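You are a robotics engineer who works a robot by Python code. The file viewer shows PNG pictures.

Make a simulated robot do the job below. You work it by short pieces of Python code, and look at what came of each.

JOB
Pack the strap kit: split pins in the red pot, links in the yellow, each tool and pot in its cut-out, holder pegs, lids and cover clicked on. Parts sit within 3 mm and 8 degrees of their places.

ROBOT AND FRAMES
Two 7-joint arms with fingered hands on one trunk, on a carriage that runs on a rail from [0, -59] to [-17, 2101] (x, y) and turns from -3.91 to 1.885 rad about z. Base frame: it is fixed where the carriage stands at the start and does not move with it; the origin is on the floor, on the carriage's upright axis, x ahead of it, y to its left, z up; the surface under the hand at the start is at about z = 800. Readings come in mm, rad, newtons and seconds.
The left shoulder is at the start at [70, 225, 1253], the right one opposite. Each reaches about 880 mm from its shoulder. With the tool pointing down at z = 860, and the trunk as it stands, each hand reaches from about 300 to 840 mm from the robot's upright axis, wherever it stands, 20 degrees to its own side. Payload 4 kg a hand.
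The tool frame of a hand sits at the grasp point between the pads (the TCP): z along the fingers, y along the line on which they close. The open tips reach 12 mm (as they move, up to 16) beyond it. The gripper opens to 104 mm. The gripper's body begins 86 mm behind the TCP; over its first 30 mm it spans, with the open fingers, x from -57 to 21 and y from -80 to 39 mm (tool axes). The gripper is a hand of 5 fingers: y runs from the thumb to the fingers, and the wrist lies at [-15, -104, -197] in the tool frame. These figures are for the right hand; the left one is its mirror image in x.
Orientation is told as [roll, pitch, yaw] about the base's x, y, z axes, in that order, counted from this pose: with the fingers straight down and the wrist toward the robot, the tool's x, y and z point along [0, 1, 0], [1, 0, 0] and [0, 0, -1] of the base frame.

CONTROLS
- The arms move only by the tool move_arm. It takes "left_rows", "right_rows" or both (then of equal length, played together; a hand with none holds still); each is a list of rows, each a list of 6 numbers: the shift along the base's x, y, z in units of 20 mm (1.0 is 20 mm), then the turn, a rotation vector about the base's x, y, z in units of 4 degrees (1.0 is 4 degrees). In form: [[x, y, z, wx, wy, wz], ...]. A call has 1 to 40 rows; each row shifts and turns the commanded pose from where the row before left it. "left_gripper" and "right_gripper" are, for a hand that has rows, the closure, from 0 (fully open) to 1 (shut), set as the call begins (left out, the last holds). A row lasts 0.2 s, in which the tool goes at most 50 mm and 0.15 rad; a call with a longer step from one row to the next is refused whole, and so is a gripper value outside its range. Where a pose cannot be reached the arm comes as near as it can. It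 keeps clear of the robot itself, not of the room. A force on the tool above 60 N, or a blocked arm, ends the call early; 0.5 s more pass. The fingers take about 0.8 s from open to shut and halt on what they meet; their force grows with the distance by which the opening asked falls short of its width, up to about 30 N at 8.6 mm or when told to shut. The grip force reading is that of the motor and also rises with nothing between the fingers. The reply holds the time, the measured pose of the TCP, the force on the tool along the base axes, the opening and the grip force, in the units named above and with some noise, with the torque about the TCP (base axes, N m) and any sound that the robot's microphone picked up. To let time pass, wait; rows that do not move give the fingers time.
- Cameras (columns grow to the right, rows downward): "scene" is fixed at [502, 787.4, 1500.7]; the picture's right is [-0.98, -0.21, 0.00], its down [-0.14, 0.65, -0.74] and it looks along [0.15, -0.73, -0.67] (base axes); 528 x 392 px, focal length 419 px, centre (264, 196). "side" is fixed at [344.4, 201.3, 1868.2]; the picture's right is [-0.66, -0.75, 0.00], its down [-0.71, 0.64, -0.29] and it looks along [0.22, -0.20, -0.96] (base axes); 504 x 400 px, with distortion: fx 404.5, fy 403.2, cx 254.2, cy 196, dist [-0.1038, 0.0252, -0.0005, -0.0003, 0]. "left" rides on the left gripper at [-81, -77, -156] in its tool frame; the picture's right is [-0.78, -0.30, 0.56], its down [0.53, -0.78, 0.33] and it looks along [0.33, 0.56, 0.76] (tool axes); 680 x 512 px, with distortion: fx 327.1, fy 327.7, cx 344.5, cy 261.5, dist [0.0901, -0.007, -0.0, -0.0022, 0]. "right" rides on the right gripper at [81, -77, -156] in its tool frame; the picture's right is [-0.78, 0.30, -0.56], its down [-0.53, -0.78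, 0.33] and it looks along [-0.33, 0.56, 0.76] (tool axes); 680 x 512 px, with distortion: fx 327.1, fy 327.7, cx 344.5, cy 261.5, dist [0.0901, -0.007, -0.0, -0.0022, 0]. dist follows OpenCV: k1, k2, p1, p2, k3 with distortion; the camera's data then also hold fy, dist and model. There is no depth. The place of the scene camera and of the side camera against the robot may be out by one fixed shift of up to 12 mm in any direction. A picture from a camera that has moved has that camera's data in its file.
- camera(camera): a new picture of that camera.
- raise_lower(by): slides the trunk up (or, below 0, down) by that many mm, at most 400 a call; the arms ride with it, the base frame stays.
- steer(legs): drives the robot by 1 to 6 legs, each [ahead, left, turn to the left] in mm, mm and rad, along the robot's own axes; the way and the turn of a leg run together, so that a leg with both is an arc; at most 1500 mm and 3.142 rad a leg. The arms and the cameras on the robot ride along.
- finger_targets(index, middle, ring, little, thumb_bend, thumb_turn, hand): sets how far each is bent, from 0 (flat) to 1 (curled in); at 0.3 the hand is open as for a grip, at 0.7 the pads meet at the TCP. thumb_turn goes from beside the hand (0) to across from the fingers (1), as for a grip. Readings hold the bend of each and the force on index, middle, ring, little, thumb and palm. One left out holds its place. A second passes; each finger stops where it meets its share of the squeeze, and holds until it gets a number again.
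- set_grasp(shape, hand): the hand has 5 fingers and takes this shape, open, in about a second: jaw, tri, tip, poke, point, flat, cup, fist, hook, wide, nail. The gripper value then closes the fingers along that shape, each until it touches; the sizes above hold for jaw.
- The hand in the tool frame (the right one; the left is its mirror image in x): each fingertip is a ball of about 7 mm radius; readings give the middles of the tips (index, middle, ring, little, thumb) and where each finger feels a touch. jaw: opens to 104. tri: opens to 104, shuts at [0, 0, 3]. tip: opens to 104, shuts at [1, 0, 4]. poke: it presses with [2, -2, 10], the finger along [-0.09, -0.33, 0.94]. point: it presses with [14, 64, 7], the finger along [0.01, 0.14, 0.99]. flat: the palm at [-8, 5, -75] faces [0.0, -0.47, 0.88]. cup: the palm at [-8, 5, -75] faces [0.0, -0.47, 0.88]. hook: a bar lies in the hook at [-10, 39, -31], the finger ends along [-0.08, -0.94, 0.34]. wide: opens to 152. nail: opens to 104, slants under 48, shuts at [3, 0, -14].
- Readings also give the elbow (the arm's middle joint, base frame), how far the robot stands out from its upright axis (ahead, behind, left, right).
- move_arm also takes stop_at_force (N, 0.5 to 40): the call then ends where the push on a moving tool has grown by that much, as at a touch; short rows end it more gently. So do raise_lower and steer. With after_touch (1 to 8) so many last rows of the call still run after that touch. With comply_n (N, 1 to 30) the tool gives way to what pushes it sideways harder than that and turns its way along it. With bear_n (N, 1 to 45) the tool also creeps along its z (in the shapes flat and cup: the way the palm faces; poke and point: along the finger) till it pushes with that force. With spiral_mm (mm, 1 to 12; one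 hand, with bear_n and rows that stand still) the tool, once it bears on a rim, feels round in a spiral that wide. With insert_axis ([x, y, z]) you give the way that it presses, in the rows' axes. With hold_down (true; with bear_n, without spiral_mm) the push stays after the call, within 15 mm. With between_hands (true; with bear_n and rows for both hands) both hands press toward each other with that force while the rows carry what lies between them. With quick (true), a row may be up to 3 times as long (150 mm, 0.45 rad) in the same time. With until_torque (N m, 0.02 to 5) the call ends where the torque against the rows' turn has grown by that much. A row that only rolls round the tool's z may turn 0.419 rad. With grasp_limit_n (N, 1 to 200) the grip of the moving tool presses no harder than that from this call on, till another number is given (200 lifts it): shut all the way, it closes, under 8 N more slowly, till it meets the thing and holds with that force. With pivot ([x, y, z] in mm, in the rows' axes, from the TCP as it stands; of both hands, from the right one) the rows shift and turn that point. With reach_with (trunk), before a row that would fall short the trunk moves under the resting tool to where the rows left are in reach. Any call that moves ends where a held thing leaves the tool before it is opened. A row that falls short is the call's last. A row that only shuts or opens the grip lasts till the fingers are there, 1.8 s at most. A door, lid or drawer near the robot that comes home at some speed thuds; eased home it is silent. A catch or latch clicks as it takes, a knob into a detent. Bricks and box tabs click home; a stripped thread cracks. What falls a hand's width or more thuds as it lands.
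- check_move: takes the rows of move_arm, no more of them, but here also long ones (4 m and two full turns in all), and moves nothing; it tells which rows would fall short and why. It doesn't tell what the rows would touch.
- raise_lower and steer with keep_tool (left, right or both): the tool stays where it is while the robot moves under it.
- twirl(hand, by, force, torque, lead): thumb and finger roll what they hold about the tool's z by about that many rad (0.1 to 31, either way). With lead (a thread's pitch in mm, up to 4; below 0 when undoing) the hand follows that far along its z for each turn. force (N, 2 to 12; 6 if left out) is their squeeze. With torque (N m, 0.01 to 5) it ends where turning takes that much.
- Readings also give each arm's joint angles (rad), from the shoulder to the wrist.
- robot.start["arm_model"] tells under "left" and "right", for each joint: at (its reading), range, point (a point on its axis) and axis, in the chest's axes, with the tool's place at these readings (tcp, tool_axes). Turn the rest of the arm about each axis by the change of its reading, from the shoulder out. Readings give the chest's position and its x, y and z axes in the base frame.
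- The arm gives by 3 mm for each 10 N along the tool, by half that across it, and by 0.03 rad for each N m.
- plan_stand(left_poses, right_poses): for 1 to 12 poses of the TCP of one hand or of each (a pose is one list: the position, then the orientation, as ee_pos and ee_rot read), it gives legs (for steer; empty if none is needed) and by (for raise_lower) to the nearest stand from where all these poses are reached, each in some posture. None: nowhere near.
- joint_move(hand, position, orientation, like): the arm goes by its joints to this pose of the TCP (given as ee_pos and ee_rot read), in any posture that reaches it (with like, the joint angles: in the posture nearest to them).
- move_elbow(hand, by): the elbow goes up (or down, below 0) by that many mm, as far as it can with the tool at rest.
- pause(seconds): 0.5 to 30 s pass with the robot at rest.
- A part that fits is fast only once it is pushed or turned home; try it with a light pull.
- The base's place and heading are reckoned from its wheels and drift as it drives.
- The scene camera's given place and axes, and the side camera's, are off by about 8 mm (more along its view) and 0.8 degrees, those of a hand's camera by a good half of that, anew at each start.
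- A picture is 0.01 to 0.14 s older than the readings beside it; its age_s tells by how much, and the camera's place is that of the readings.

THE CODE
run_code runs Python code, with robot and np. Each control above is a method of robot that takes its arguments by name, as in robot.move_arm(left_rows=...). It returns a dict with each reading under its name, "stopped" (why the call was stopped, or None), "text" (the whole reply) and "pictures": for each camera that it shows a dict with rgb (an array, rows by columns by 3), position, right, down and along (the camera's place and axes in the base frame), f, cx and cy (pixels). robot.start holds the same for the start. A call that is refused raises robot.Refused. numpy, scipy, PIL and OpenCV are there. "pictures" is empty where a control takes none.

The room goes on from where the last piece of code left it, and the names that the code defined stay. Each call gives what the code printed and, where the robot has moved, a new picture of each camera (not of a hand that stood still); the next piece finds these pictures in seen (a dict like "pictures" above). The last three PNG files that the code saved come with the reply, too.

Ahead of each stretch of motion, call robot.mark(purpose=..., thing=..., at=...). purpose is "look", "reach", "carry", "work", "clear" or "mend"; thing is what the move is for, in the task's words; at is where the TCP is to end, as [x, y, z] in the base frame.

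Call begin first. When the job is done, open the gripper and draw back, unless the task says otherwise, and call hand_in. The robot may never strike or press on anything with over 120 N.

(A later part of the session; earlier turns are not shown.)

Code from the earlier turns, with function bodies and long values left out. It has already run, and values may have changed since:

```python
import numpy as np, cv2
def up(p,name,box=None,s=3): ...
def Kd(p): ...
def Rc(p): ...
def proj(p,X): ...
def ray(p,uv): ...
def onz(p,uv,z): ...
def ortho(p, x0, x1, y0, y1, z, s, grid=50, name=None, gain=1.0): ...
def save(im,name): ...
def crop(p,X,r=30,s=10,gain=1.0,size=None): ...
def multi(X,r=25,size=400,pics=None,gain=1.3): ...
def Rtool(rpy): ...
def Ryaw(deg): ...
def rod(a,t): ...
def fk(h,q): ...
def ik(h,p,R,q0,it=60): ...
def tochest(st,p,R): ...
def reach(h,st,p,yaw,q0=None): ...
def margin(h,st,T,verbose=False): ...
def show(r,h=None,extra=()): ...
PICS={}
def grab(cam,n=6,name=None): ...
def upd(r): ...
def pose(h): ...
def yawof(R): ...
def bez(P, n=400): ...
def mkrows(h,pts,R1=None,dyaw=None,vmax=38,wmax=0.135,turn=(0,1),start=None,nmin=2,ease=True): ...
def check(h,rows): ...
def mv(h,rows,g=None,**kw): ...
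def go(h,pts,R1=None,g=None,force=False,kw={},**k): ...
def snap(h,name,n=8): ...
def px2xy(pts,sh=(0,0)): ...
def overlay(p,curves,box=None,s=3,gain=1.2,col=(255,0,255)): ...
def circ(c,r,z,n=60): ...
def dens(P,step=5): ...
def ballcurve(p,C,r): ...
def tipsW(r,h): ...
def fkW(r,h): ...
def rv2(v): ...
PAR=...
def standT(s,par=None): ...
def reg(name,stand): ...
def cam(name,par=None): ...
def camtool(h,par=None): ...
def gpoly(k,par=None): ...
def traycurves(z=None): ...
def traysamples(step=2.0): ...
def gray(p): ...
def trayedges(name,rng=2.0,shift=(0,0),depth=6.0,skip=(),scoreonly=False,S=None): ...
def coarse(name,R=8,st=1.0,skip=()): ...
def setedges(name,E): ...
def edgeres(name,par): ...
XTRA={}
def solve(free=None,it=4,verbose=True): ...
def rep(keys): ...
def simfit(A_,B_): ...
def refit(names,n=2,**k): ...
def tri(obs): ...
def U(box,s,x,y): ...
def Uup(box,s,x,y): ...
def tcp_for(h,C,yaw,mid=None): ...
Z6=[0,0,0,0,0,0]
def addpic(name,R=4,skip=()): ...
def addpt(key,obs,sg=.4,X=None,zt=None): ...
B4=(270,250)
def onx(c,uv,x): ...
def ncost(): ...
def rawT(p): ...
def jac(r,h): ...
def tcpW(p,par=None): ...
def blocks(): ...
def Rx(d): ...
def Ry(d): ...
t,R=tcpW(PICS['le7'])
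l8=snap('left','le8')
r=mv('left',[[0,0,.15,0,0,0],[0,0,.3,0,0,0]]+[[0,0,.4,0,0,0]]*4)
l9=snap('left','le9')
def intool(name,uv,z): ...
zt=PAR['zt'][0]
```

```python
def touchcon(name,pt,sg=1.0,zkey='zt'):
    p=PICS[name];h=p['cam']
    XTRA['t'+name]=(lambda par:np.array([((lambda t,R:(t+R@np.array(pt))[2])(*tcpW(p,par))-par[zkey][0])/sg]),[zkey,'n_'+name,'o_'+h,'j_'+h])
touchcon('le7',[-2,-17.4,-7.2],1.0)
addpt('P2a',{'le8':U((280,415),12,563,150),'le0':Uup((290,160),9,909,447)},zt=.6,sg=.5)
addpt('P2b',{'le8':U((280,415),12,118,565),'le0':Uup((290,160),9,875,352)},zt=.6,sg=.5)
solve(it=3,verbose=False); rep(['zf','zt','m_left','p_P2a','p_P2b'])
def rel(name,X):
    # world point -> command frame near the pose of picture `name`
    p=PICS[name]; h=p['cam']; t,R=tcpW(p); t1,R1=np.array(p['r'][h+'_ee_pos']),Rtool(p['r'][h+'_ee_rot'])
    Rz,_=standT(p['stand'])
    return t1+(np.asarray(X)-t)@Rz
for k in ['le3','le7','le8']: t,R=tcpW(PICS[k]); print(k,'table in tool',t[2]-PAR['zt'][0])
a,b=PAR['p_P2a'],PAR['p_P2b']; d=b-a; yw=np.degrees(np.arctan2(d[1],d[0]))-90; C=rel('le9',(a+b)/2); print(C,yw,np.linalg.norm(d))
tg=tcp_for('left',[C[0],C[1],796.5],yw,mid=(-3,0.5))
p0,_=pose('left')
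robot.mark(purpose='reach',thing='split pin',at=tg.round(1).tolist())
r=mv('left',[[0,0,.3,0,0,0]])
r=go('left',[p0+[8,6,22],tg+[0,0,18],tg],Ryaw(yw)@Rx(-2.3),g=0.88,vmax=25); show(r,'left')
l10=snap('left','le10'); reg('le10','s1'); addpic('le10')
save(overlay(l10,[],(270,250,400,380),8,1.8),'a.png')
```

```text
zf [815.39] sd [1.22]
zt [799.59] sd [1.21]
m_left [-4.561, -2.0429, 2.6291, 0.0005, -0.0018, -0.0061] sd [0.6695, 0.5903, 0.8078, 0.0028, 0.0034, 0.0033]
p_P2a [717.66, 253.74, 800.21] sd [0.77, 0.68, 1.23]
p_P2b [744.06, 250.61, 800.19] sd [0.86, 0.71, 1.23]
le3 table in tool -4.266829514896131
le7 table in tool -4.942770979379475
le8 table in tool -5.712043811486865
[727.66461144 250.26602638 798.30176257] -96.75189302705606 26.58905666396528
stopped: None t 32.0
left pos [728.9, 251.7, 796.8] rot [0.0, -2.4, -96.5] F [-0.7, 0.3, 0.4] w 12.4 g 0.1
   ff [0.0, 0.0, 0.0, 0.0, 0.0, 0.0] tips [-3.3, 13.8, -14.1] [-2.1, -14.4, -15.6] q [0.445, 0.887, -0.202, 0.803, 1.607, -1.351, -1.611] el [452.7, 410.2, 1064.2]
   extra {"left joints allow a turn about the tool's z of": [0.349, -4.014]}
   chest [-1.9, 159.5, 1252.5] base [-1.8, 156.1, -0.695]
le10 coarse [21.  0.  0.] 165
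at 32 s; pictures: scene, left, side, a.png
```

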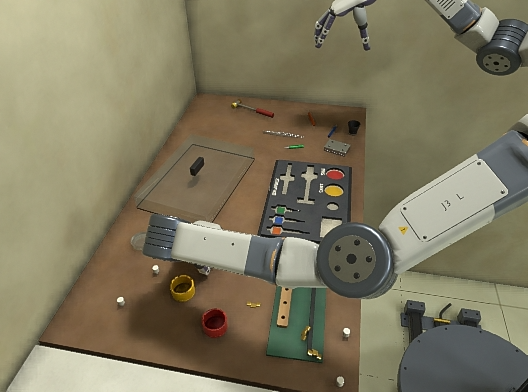

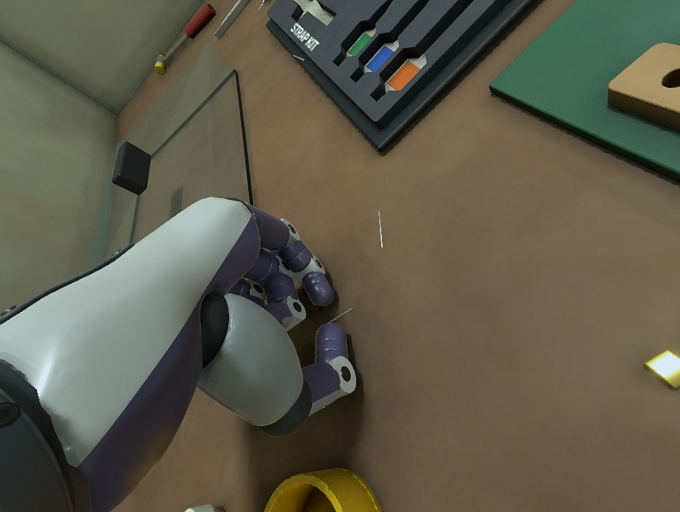

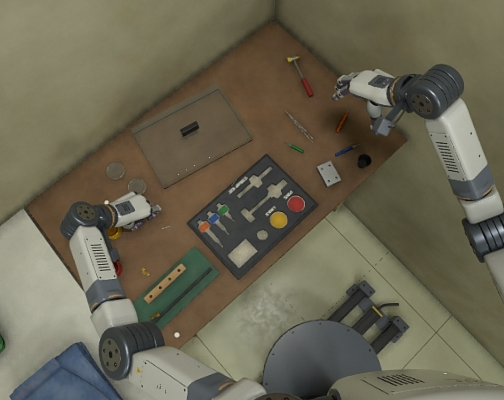

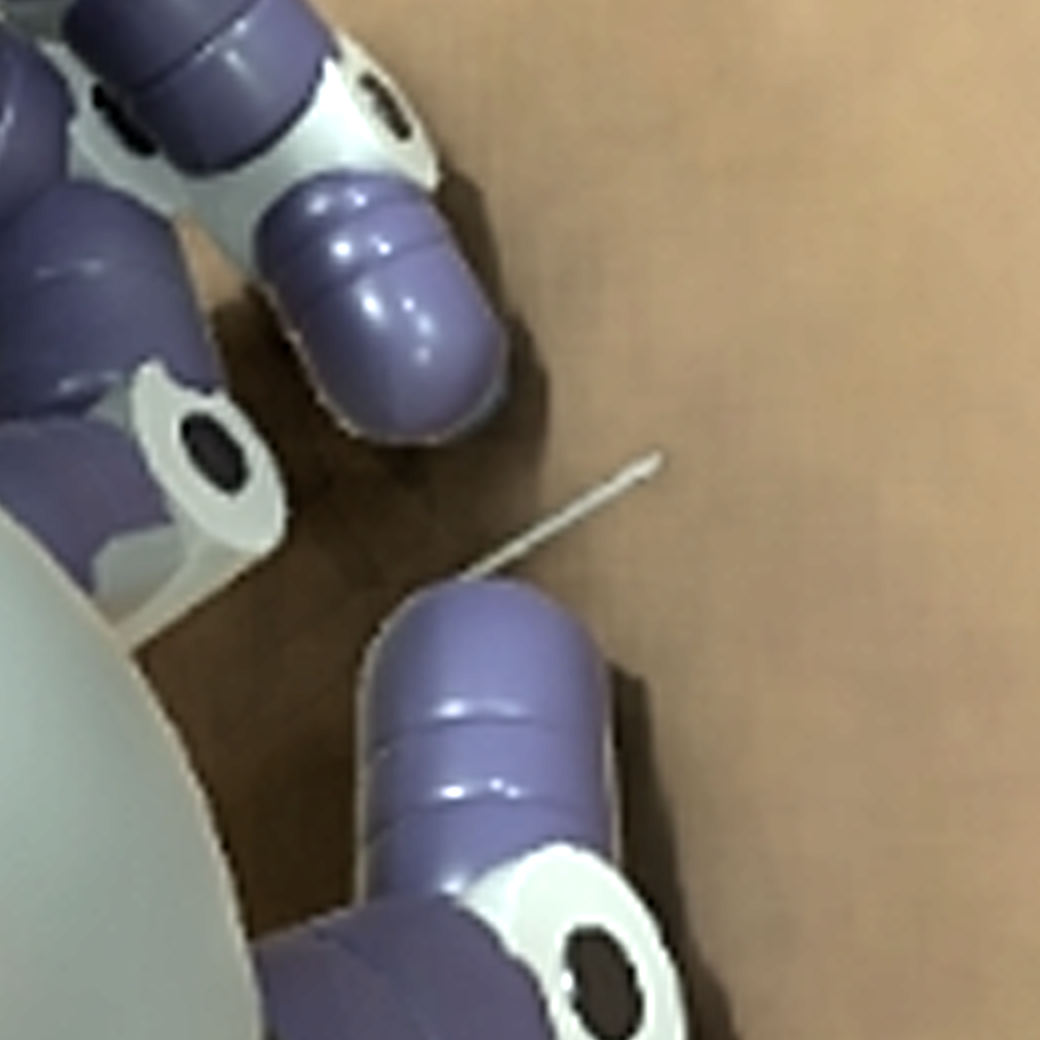

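```python
addpt('P2a',{'le10':U(B4,8,661,455)}); solve(it=2,verbose=False)
t,R=tcpW(PICS['le10']); a=R.T@(PAR['p_P2a']-t); b=R.T@(PAR['p_P2b']-t); print(a,b,(a+b)/2)
m=(a+b)/2; sh=R@np.array([m[0]+3,m[1]-0.5,0]); sh[2]=-3
print(sh)
r=mv('left',[list(np.r_[sh/20,0,0,0])]+[Z6]*6,bear_n=8); show(r,'left')
l11=snap('left','le11'); reg('le11','s1'); addpic('le11')
save(overlay(l11,[],(270,250,400,380),8,1.8),'a.png')
```

```text
[-13.88993996   1.45932146  -1.70488864] [12.67315523  1.59695775 -1.5588091 ] [-0.60839236  1.5281396  -1.63184887]
[ 2.26232113 -1.28678283 -3.        ]
stopped: None t 33.6
left pos [732.2, 247.7, 792.1] rot [0.2, -2.4, -96.5] F [-1.5, 0.8, 10.2] w 12.2 g 0.0
   ff [2.7, 0.0, 0.0, 0.1, 7.1, 0.0] tips [-3.1, 12.3, -14.2] [-3.1, -12.7, -14.9] q [0.473, 0.869, -0.211, 0.761, 1.595, -1.349, -1.634] el [454.2, 407.1, 1061.8]
   extra {'left_mean force': [-1.39, 1.9, 7.98], 'left_touch': [[-6.2, 8.8, -7.2], None, None, None, [-2.4, -14.0, -8.1]], 'right_mean force': [-0.09, -0.08, 0.18], "left joints allow a turn about the tool's z of": [0.349, -3.84]}
   chest [-4.1, 158.7, 1252.3] base [-1.8, 156.1, -0.695]
le11 coarse [20.7  0.5 -1. ] 146
at 34 s; pictures: scene, left, side, a.png
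```

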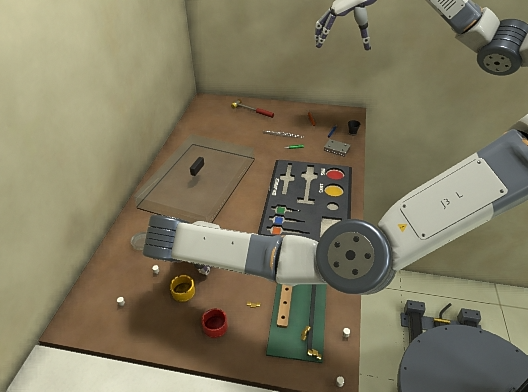

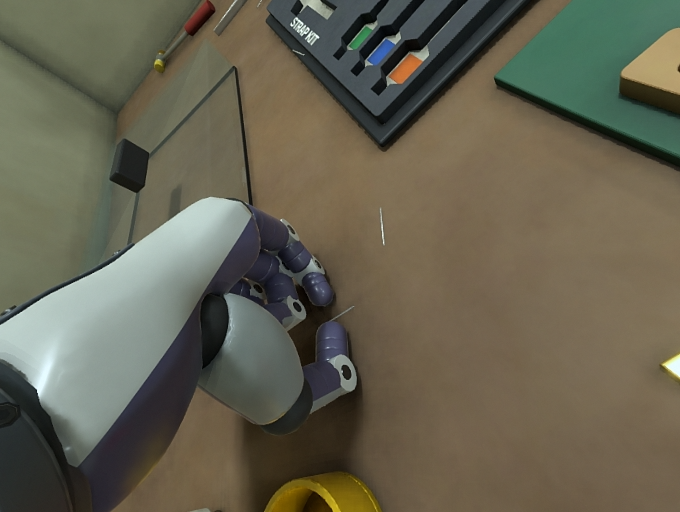

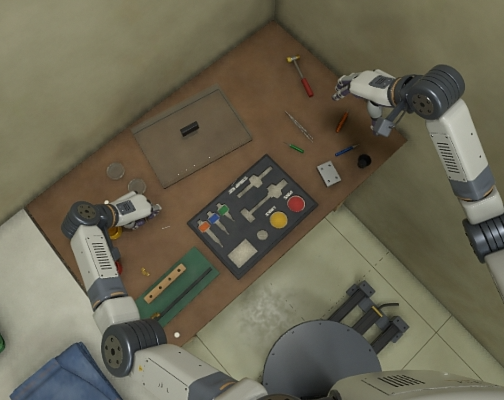

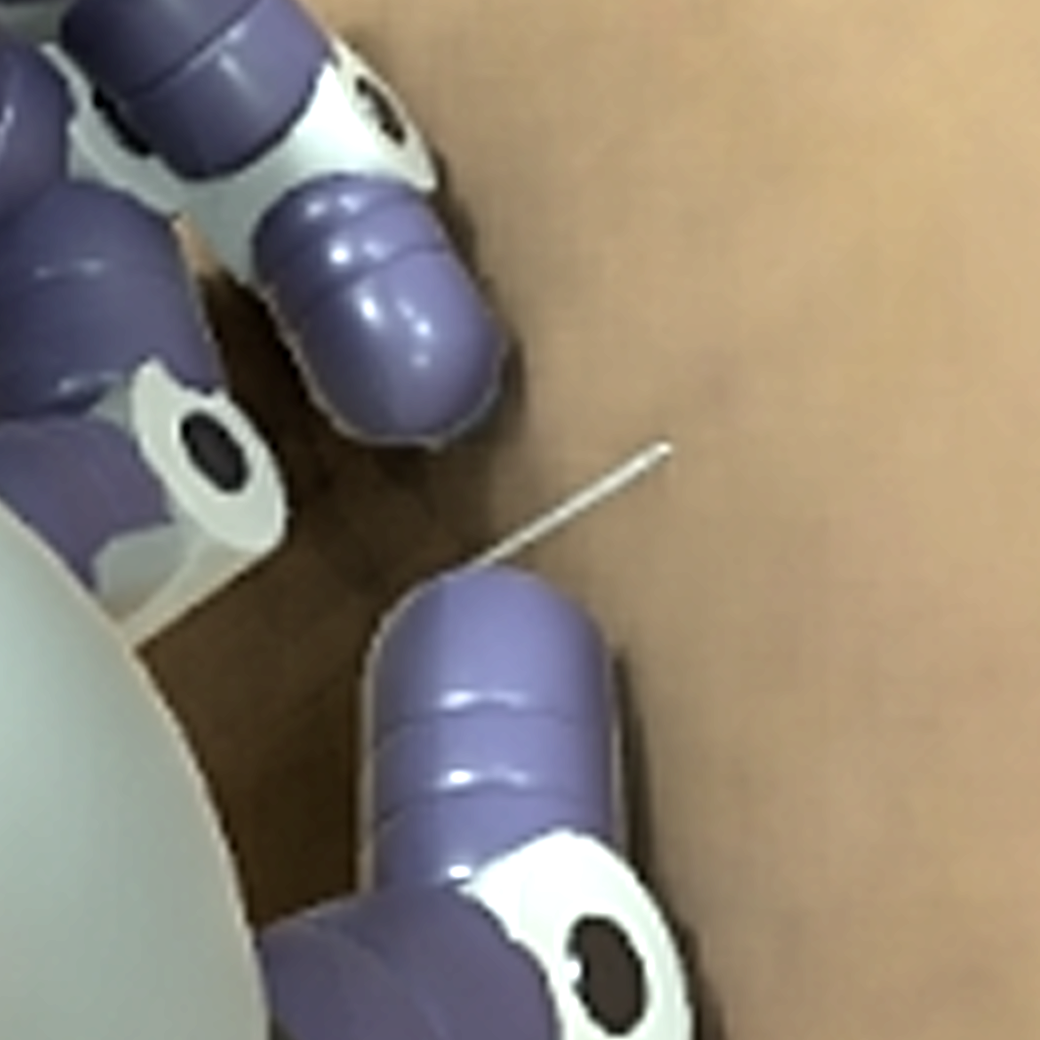

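```python
print(intool('le11',[U(B4,8,671,446),U(B4,8,470,570)],PAR['zt'][0]+.6))
r=mv('left',[Z6]*4,g=1,grasp_limit_n=14,bear_n=7); show(r,'left')
l12=snap('left','le12'); reg('le12','s1'); addpic('le12')
save(overlay(l12,[],(270,250,400,380),8,1.8),'a.png')
```

```text
(array([[-16.9,  -0.6,  -6. ],
       [  1.2,  -0.6,  -5.9]]), array([[717.2, 253.4, 800.2],
       [735.1, 251.3, 800.2]]))
stopped: None t 35.0
left pos [731.7, 247.2, 792.4] rot [0.2, -2.6, -96.6] F [-0.1, -1.3, 5.6] w 0.0 g 13.2
   ff [0.0, 0.1, 0.0, 0.1, 0.1, 0.0] tips [-3.2, 5.6, -14.5] [-3.0, -6.4, -15.4] q [0.475, 0.869, -0.211, 0.757, 1.597, -1.351, -1.637] el [454.2, 407.1, 1061.8]
   extra {'left_mean force': [-0.15, -0.07, 6.7], 'right_mean force': [-0.03, -0.28, -0.18], "left joints allow a turn about the tool's z of": [0.349, -3.84]}
   chest [-2.3, 158.8, 1251.9] base [-1.8, 156.1, -0.695]
le12 coarse [19.2 -0.5 -0.5] 139
at 35 s; pictures: scene, left, side, a.png
```

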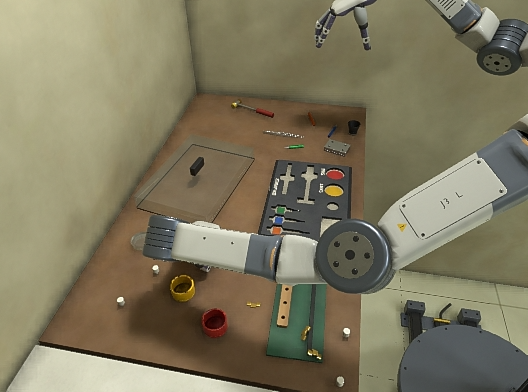

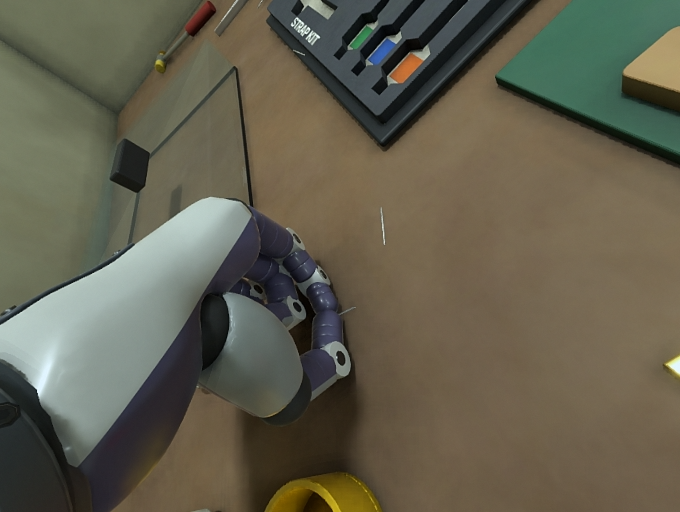

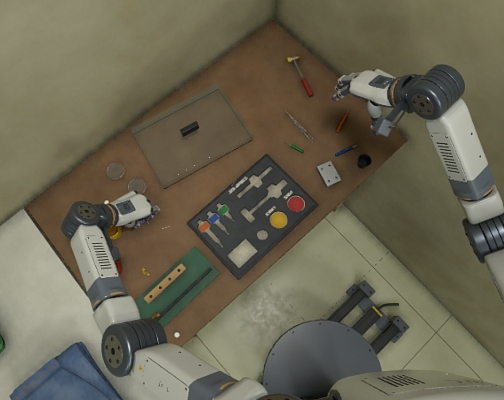

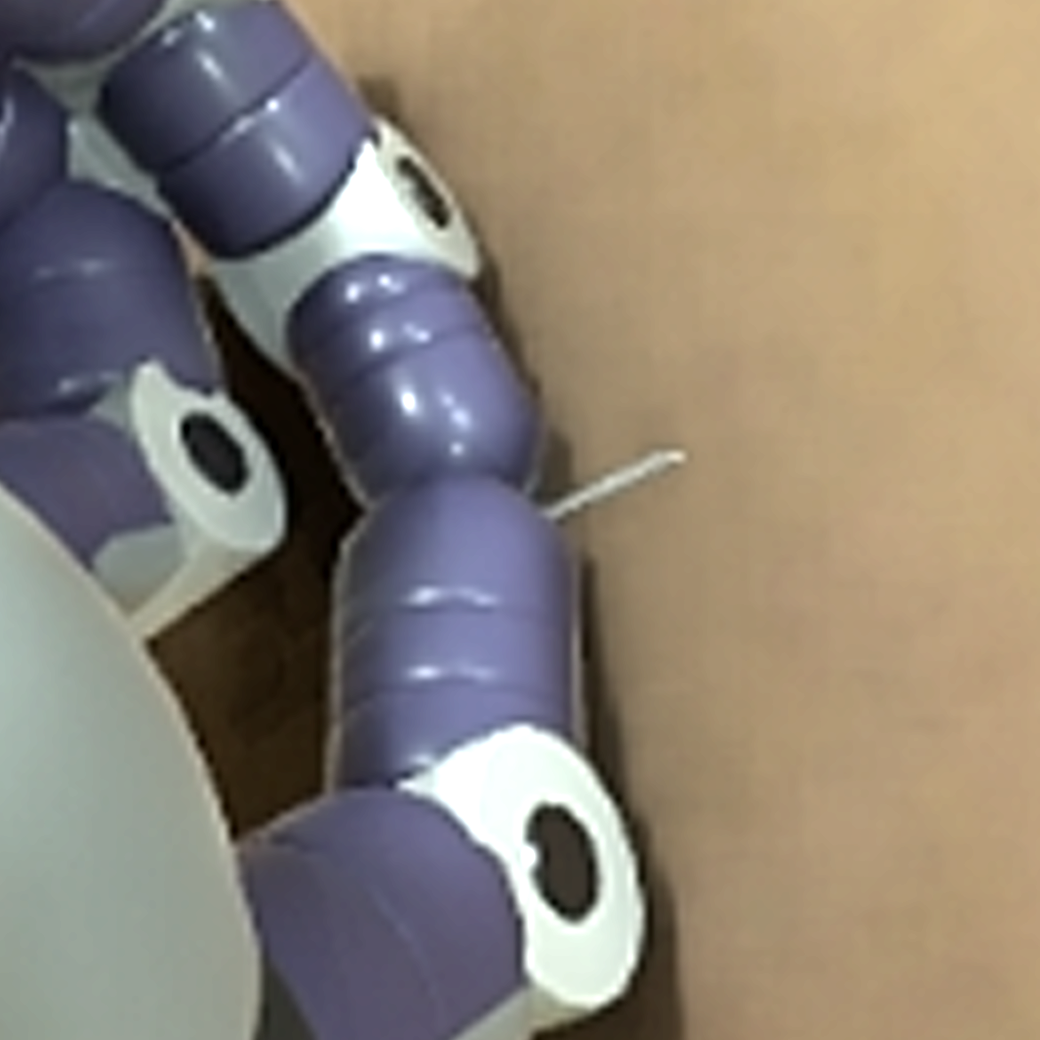

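```python
robot.mark(purpose='carry',thing='split pin',at=[731,247,825])
r=mv('left',[[0,0,.1,0,0,0],[0,0,.2,0,0,0]]+[[0,0,.4,0,0,0]]*3); show(r,'left')
l13=snap('left','le13'); reg('le13','s1')
save(overlay(l13,[],(270,250,400,380),8,1.8),'a.png')
```

```text
stopped: None t 36.5
left pos [731.5, 247.4, 818.6] rot [0.2, -2.3, -96.7] F [1.3, -0.2, 0.2] w 0.0 g 14.2
   ff [0.1, 0.0, 0.0, 0.0, 0.1, 0.1] tips [-4.1, 2.8, -13.9] [-2.2, -6.0, -16.4] q [0.442, 0.911, -0.188, 0.862, 1.606, -1.372, -1.559] el [451.9, 418.6, 1070.4]
   extra {"left joints allow a turn about the tool's z of": [0.524, -4.189]}
   chest [-0.9, 159.5, 1252.9] base [-1.8, 156.1, -0.695]
at 36 s; pictures: scene, left, side, a.png
```

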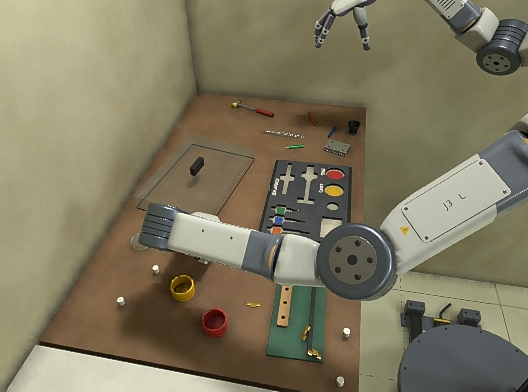

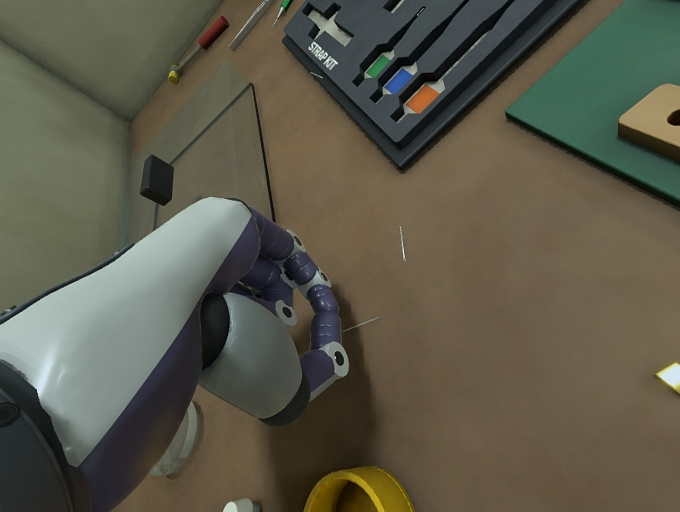

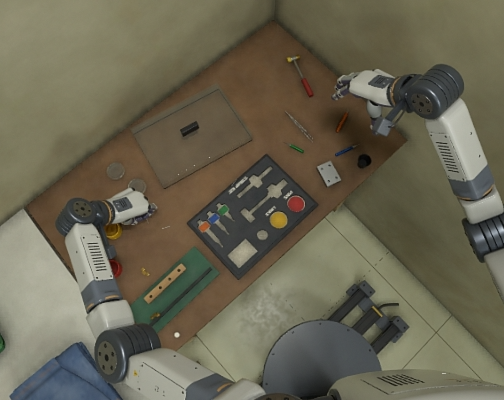

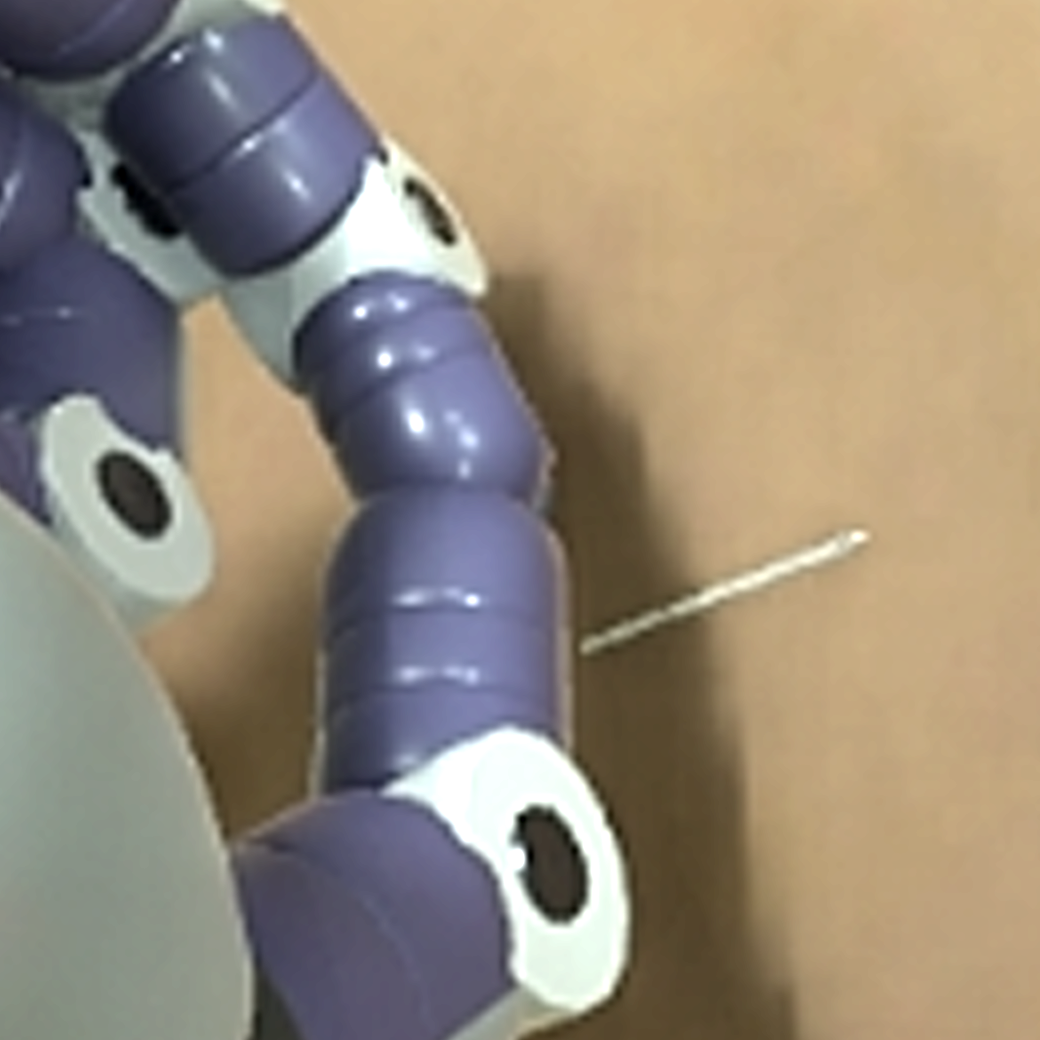

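```python
addpic('le13'); 
for k in ['sc1','si1']: reg(k,'s1')
X=[573,76,813]
ks=['le0','le1','le6','le7','le9','le13']
def cropc(name,X,r,size,gain=1.5): 
    c=cam(name); return crop(c,X,r,gain=gain,size=size)
save(np.vstack([np.hstack([cropc(k,X,16,520,g) for k,g in zip(ks[:3],(1.6,4,1.6))]),np.hstack([cropc(k,X,16,520,1.8) for k in ks[3:]])]),'a.png')
X=[660,0,807]
ks=['le0','le1','le2','le6','le13','ri1']
save(np.vstack([np.hstack([cropc(k,X,28,520,1.5) for k in ks[:3]]),np.hstack([cropc(k,X,20,520,1.5) for k in ks[3:]])]),'b.png')
print(gpoly('gr').round(1),PAR['zf'])
for k in ['le0','le1','le6','le7','le9','le13']: print(k,proj(cam(k),[573,76,813]).round(2))
for k in ks: print(k,proj(cam(k),X).round(2))
```

```text
le13 coarse [33.2 -1.  -1.5] 248
[[639.4  82.8]
 [640.   71.3]
 [628.9  70.9]
 [625.2  62.2]
 [605.   61.7]
 [600.6  70.3]
 [593.1  70.1]
 [578.6  73.5]
 [567.2  72.1]
 [567.   76.4]
 [578.3  77.4]
 [592.6  81.7]
 [600.3  82.1]
 [604.   90.7]
 [624.3  91.4]
 [628.4  82.9]] [815.38415111]
le0 [562.15 202.12]
le1 [419.36 351.62]
le6 [321.38  87.13]
le7 [322.19  91.  ]
le9 [322.86  92.32]
le13 [419.66  16.56]
le0 [582.34 116.78]
le1 [389.57 278.33]
le2 [645.6   61.16]
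le6 [230.33 151.34]
le13 [313.32  77.59]
ri1 [ 86.04 168.12]
at 36 s; pictures: a.png, b.png
```

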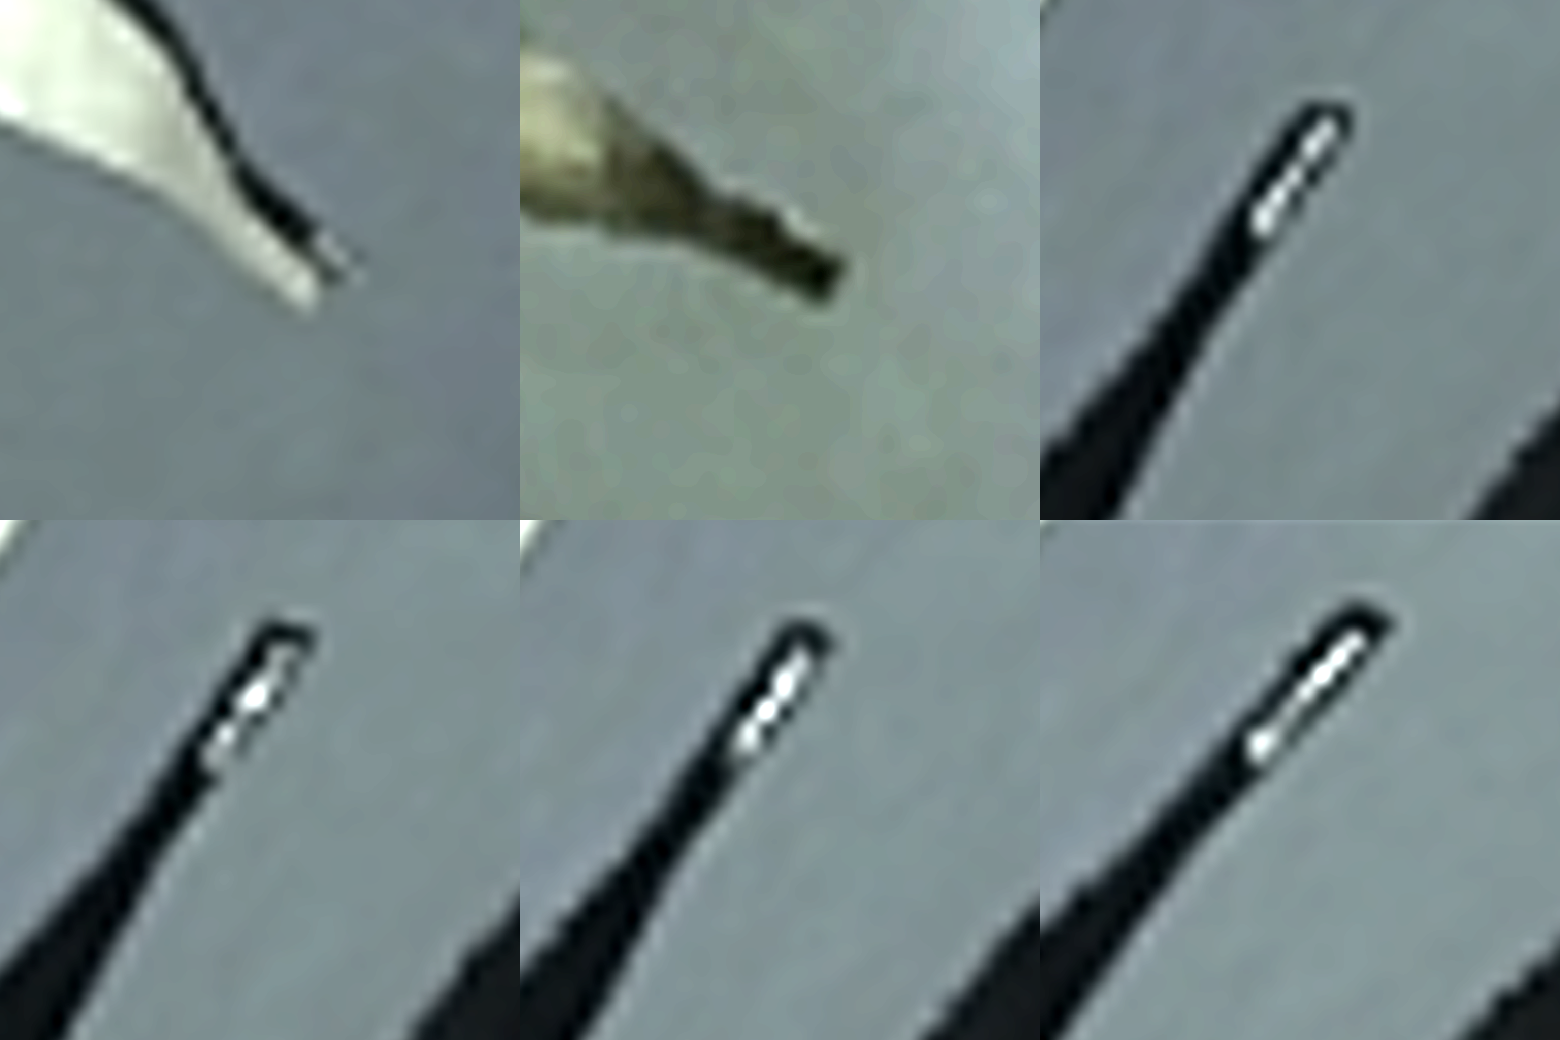

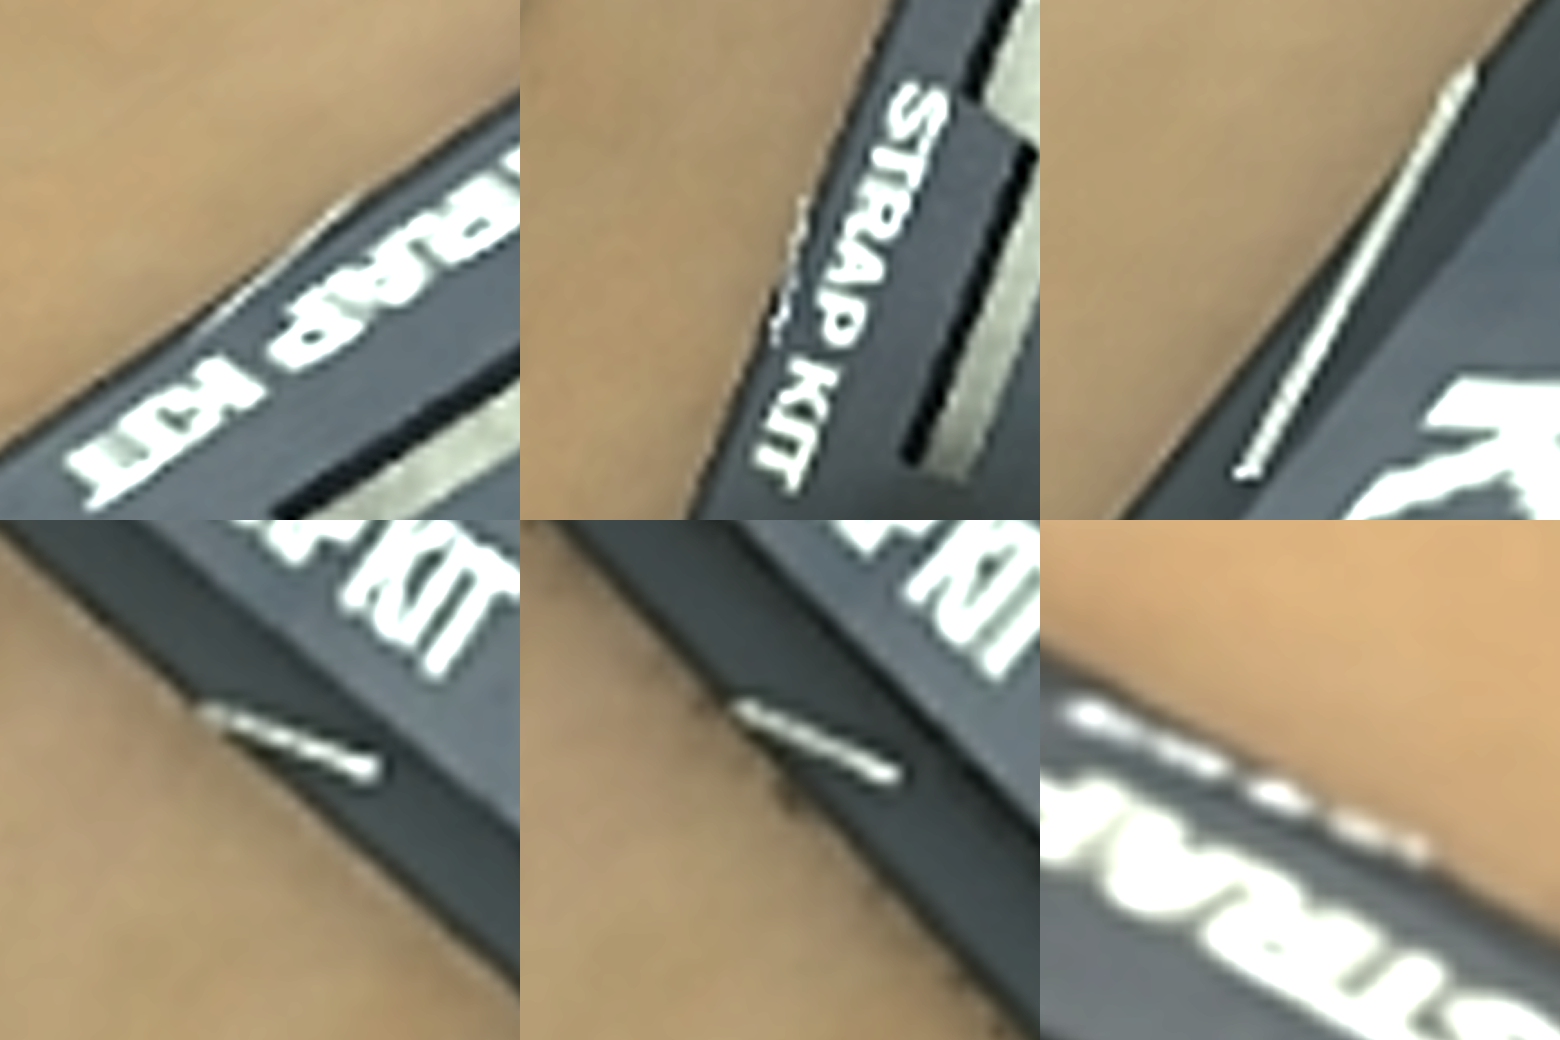

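```python
def cr2uv(name,X,r,size,x,y): return proj(cam(name),X)-r+np.array([x,y])*2*r/size
X=[573,76,813]
print('P4 top',tri({'le6':cr2uv('le6',X,16,520,290,118),'le13':cr2uv('le13',X,16,520,320,115),'le0':cr2uv('le0',X,16,520,352,277)}))
X=[660,0,807]
print('P3a',tri({'le6':cr2uv('le6',X,20,520,378,250),'le13':cr2uv('le13',X,20,520,378,255),'le2':cr2uv('le2',X,28,520,205,477),'ri1':cr2uv('ri1',X,20,520,30,188)}))
print('P3b',tri({'le6':cr2uv('le6',X,20,520,195,187),'le13':cr2uv('le13',X,20,520,213,185),'le2':cr2uv('le2',X,28,520,433,63),'le0':cr2uv('le0',X,28,520,365,190)}))
ct=camtool('left')
def slantcurves(tip,sgn,th,xs,r,L=14):
    ax=np.array([np.sin(np.radians(xs)),sgn*np.sin(np.radians(th)),np.cos(np.radians(th))]); ax/=np.linalg.norm(ax)
    a=np.cross(ax,[1,0,0]);a/=np.linalg.norm(a);b=np.cross(ax,a);t=np.linspace(0,2*np.pi,41)[:,None]
    return [np.array(tip)-ax*l+r*(np.cos(t)*a+np.sin(t)*b) for l in (2,6,10)]
p=dict(ct);p['rgb']=PICS['le11']['rgb']
ims=[]
for th in (55,70,85):
    ims.append(overlay(p,slantcurves((-3.1,12.6,-14.2),-1,th,-2,6.9)+slantcurves((-2.8,-13,-14.9),1,th,-3,7.7),(295,255,365,385),7.5,1.9,col=(255,255,0)))
save(np.hstack(ims),'a.png')
```

```text
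P4 top (array([567.42915177,  73.42292597, 814.32629675]), [[-0.2, 0.3], [0.1, -0.3], [0.0, 0.4]])
P3a (array([653.61045651,  14.0825918 , 807.51321897]), [[-0.5, 0.1], [-0.3, 0.3], [0.5, 0.3], [-0.6, 0.3]])
P3b (array([659.25904419, -11.52830472, 808.25444242]), [[0.3, 0.1], [-0.1, -0.2], [-0.2, -0.2], [-0.0, 0.0]])
at 36 s; pictures: a.png
```

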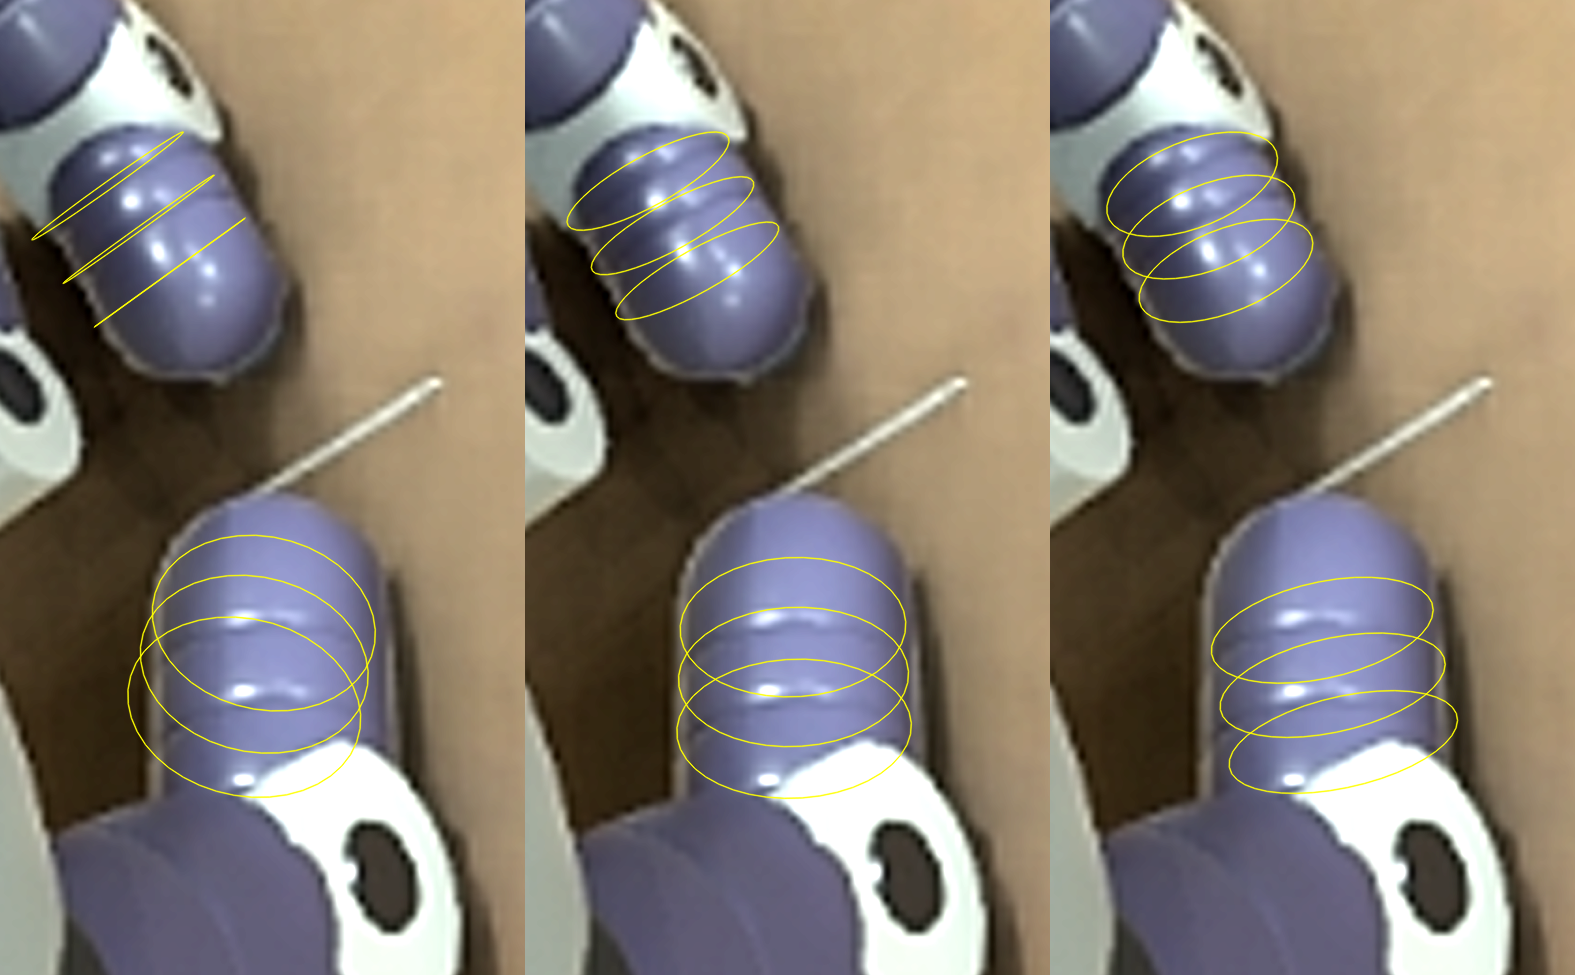

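```python
X=[662,-258,803]
ks=['ri1','le1','le6','le9']
for k in ks: print(k,proj(cam(k),X).round(2))
save(np.vstack([np.hstack([cropc(k,X,44,780,g) for k,g in zip(ks[:2],(1.3,2))]),np.hstack([cropc(k,X,48,780,1.7) for k in ks[2:]])]),'a.png')
ortho(cam('ri1'),580,750,-290,-225,803,8,grid=10,name='b.png',gain=1.3)
```

```text
ri1 [274.59 282.3 ]
le1 [456.88 126.82]
le6 [170.24  91.  ]
le9 [178.37  99.94]
at 36 s; pictures: a.png, b.png
```

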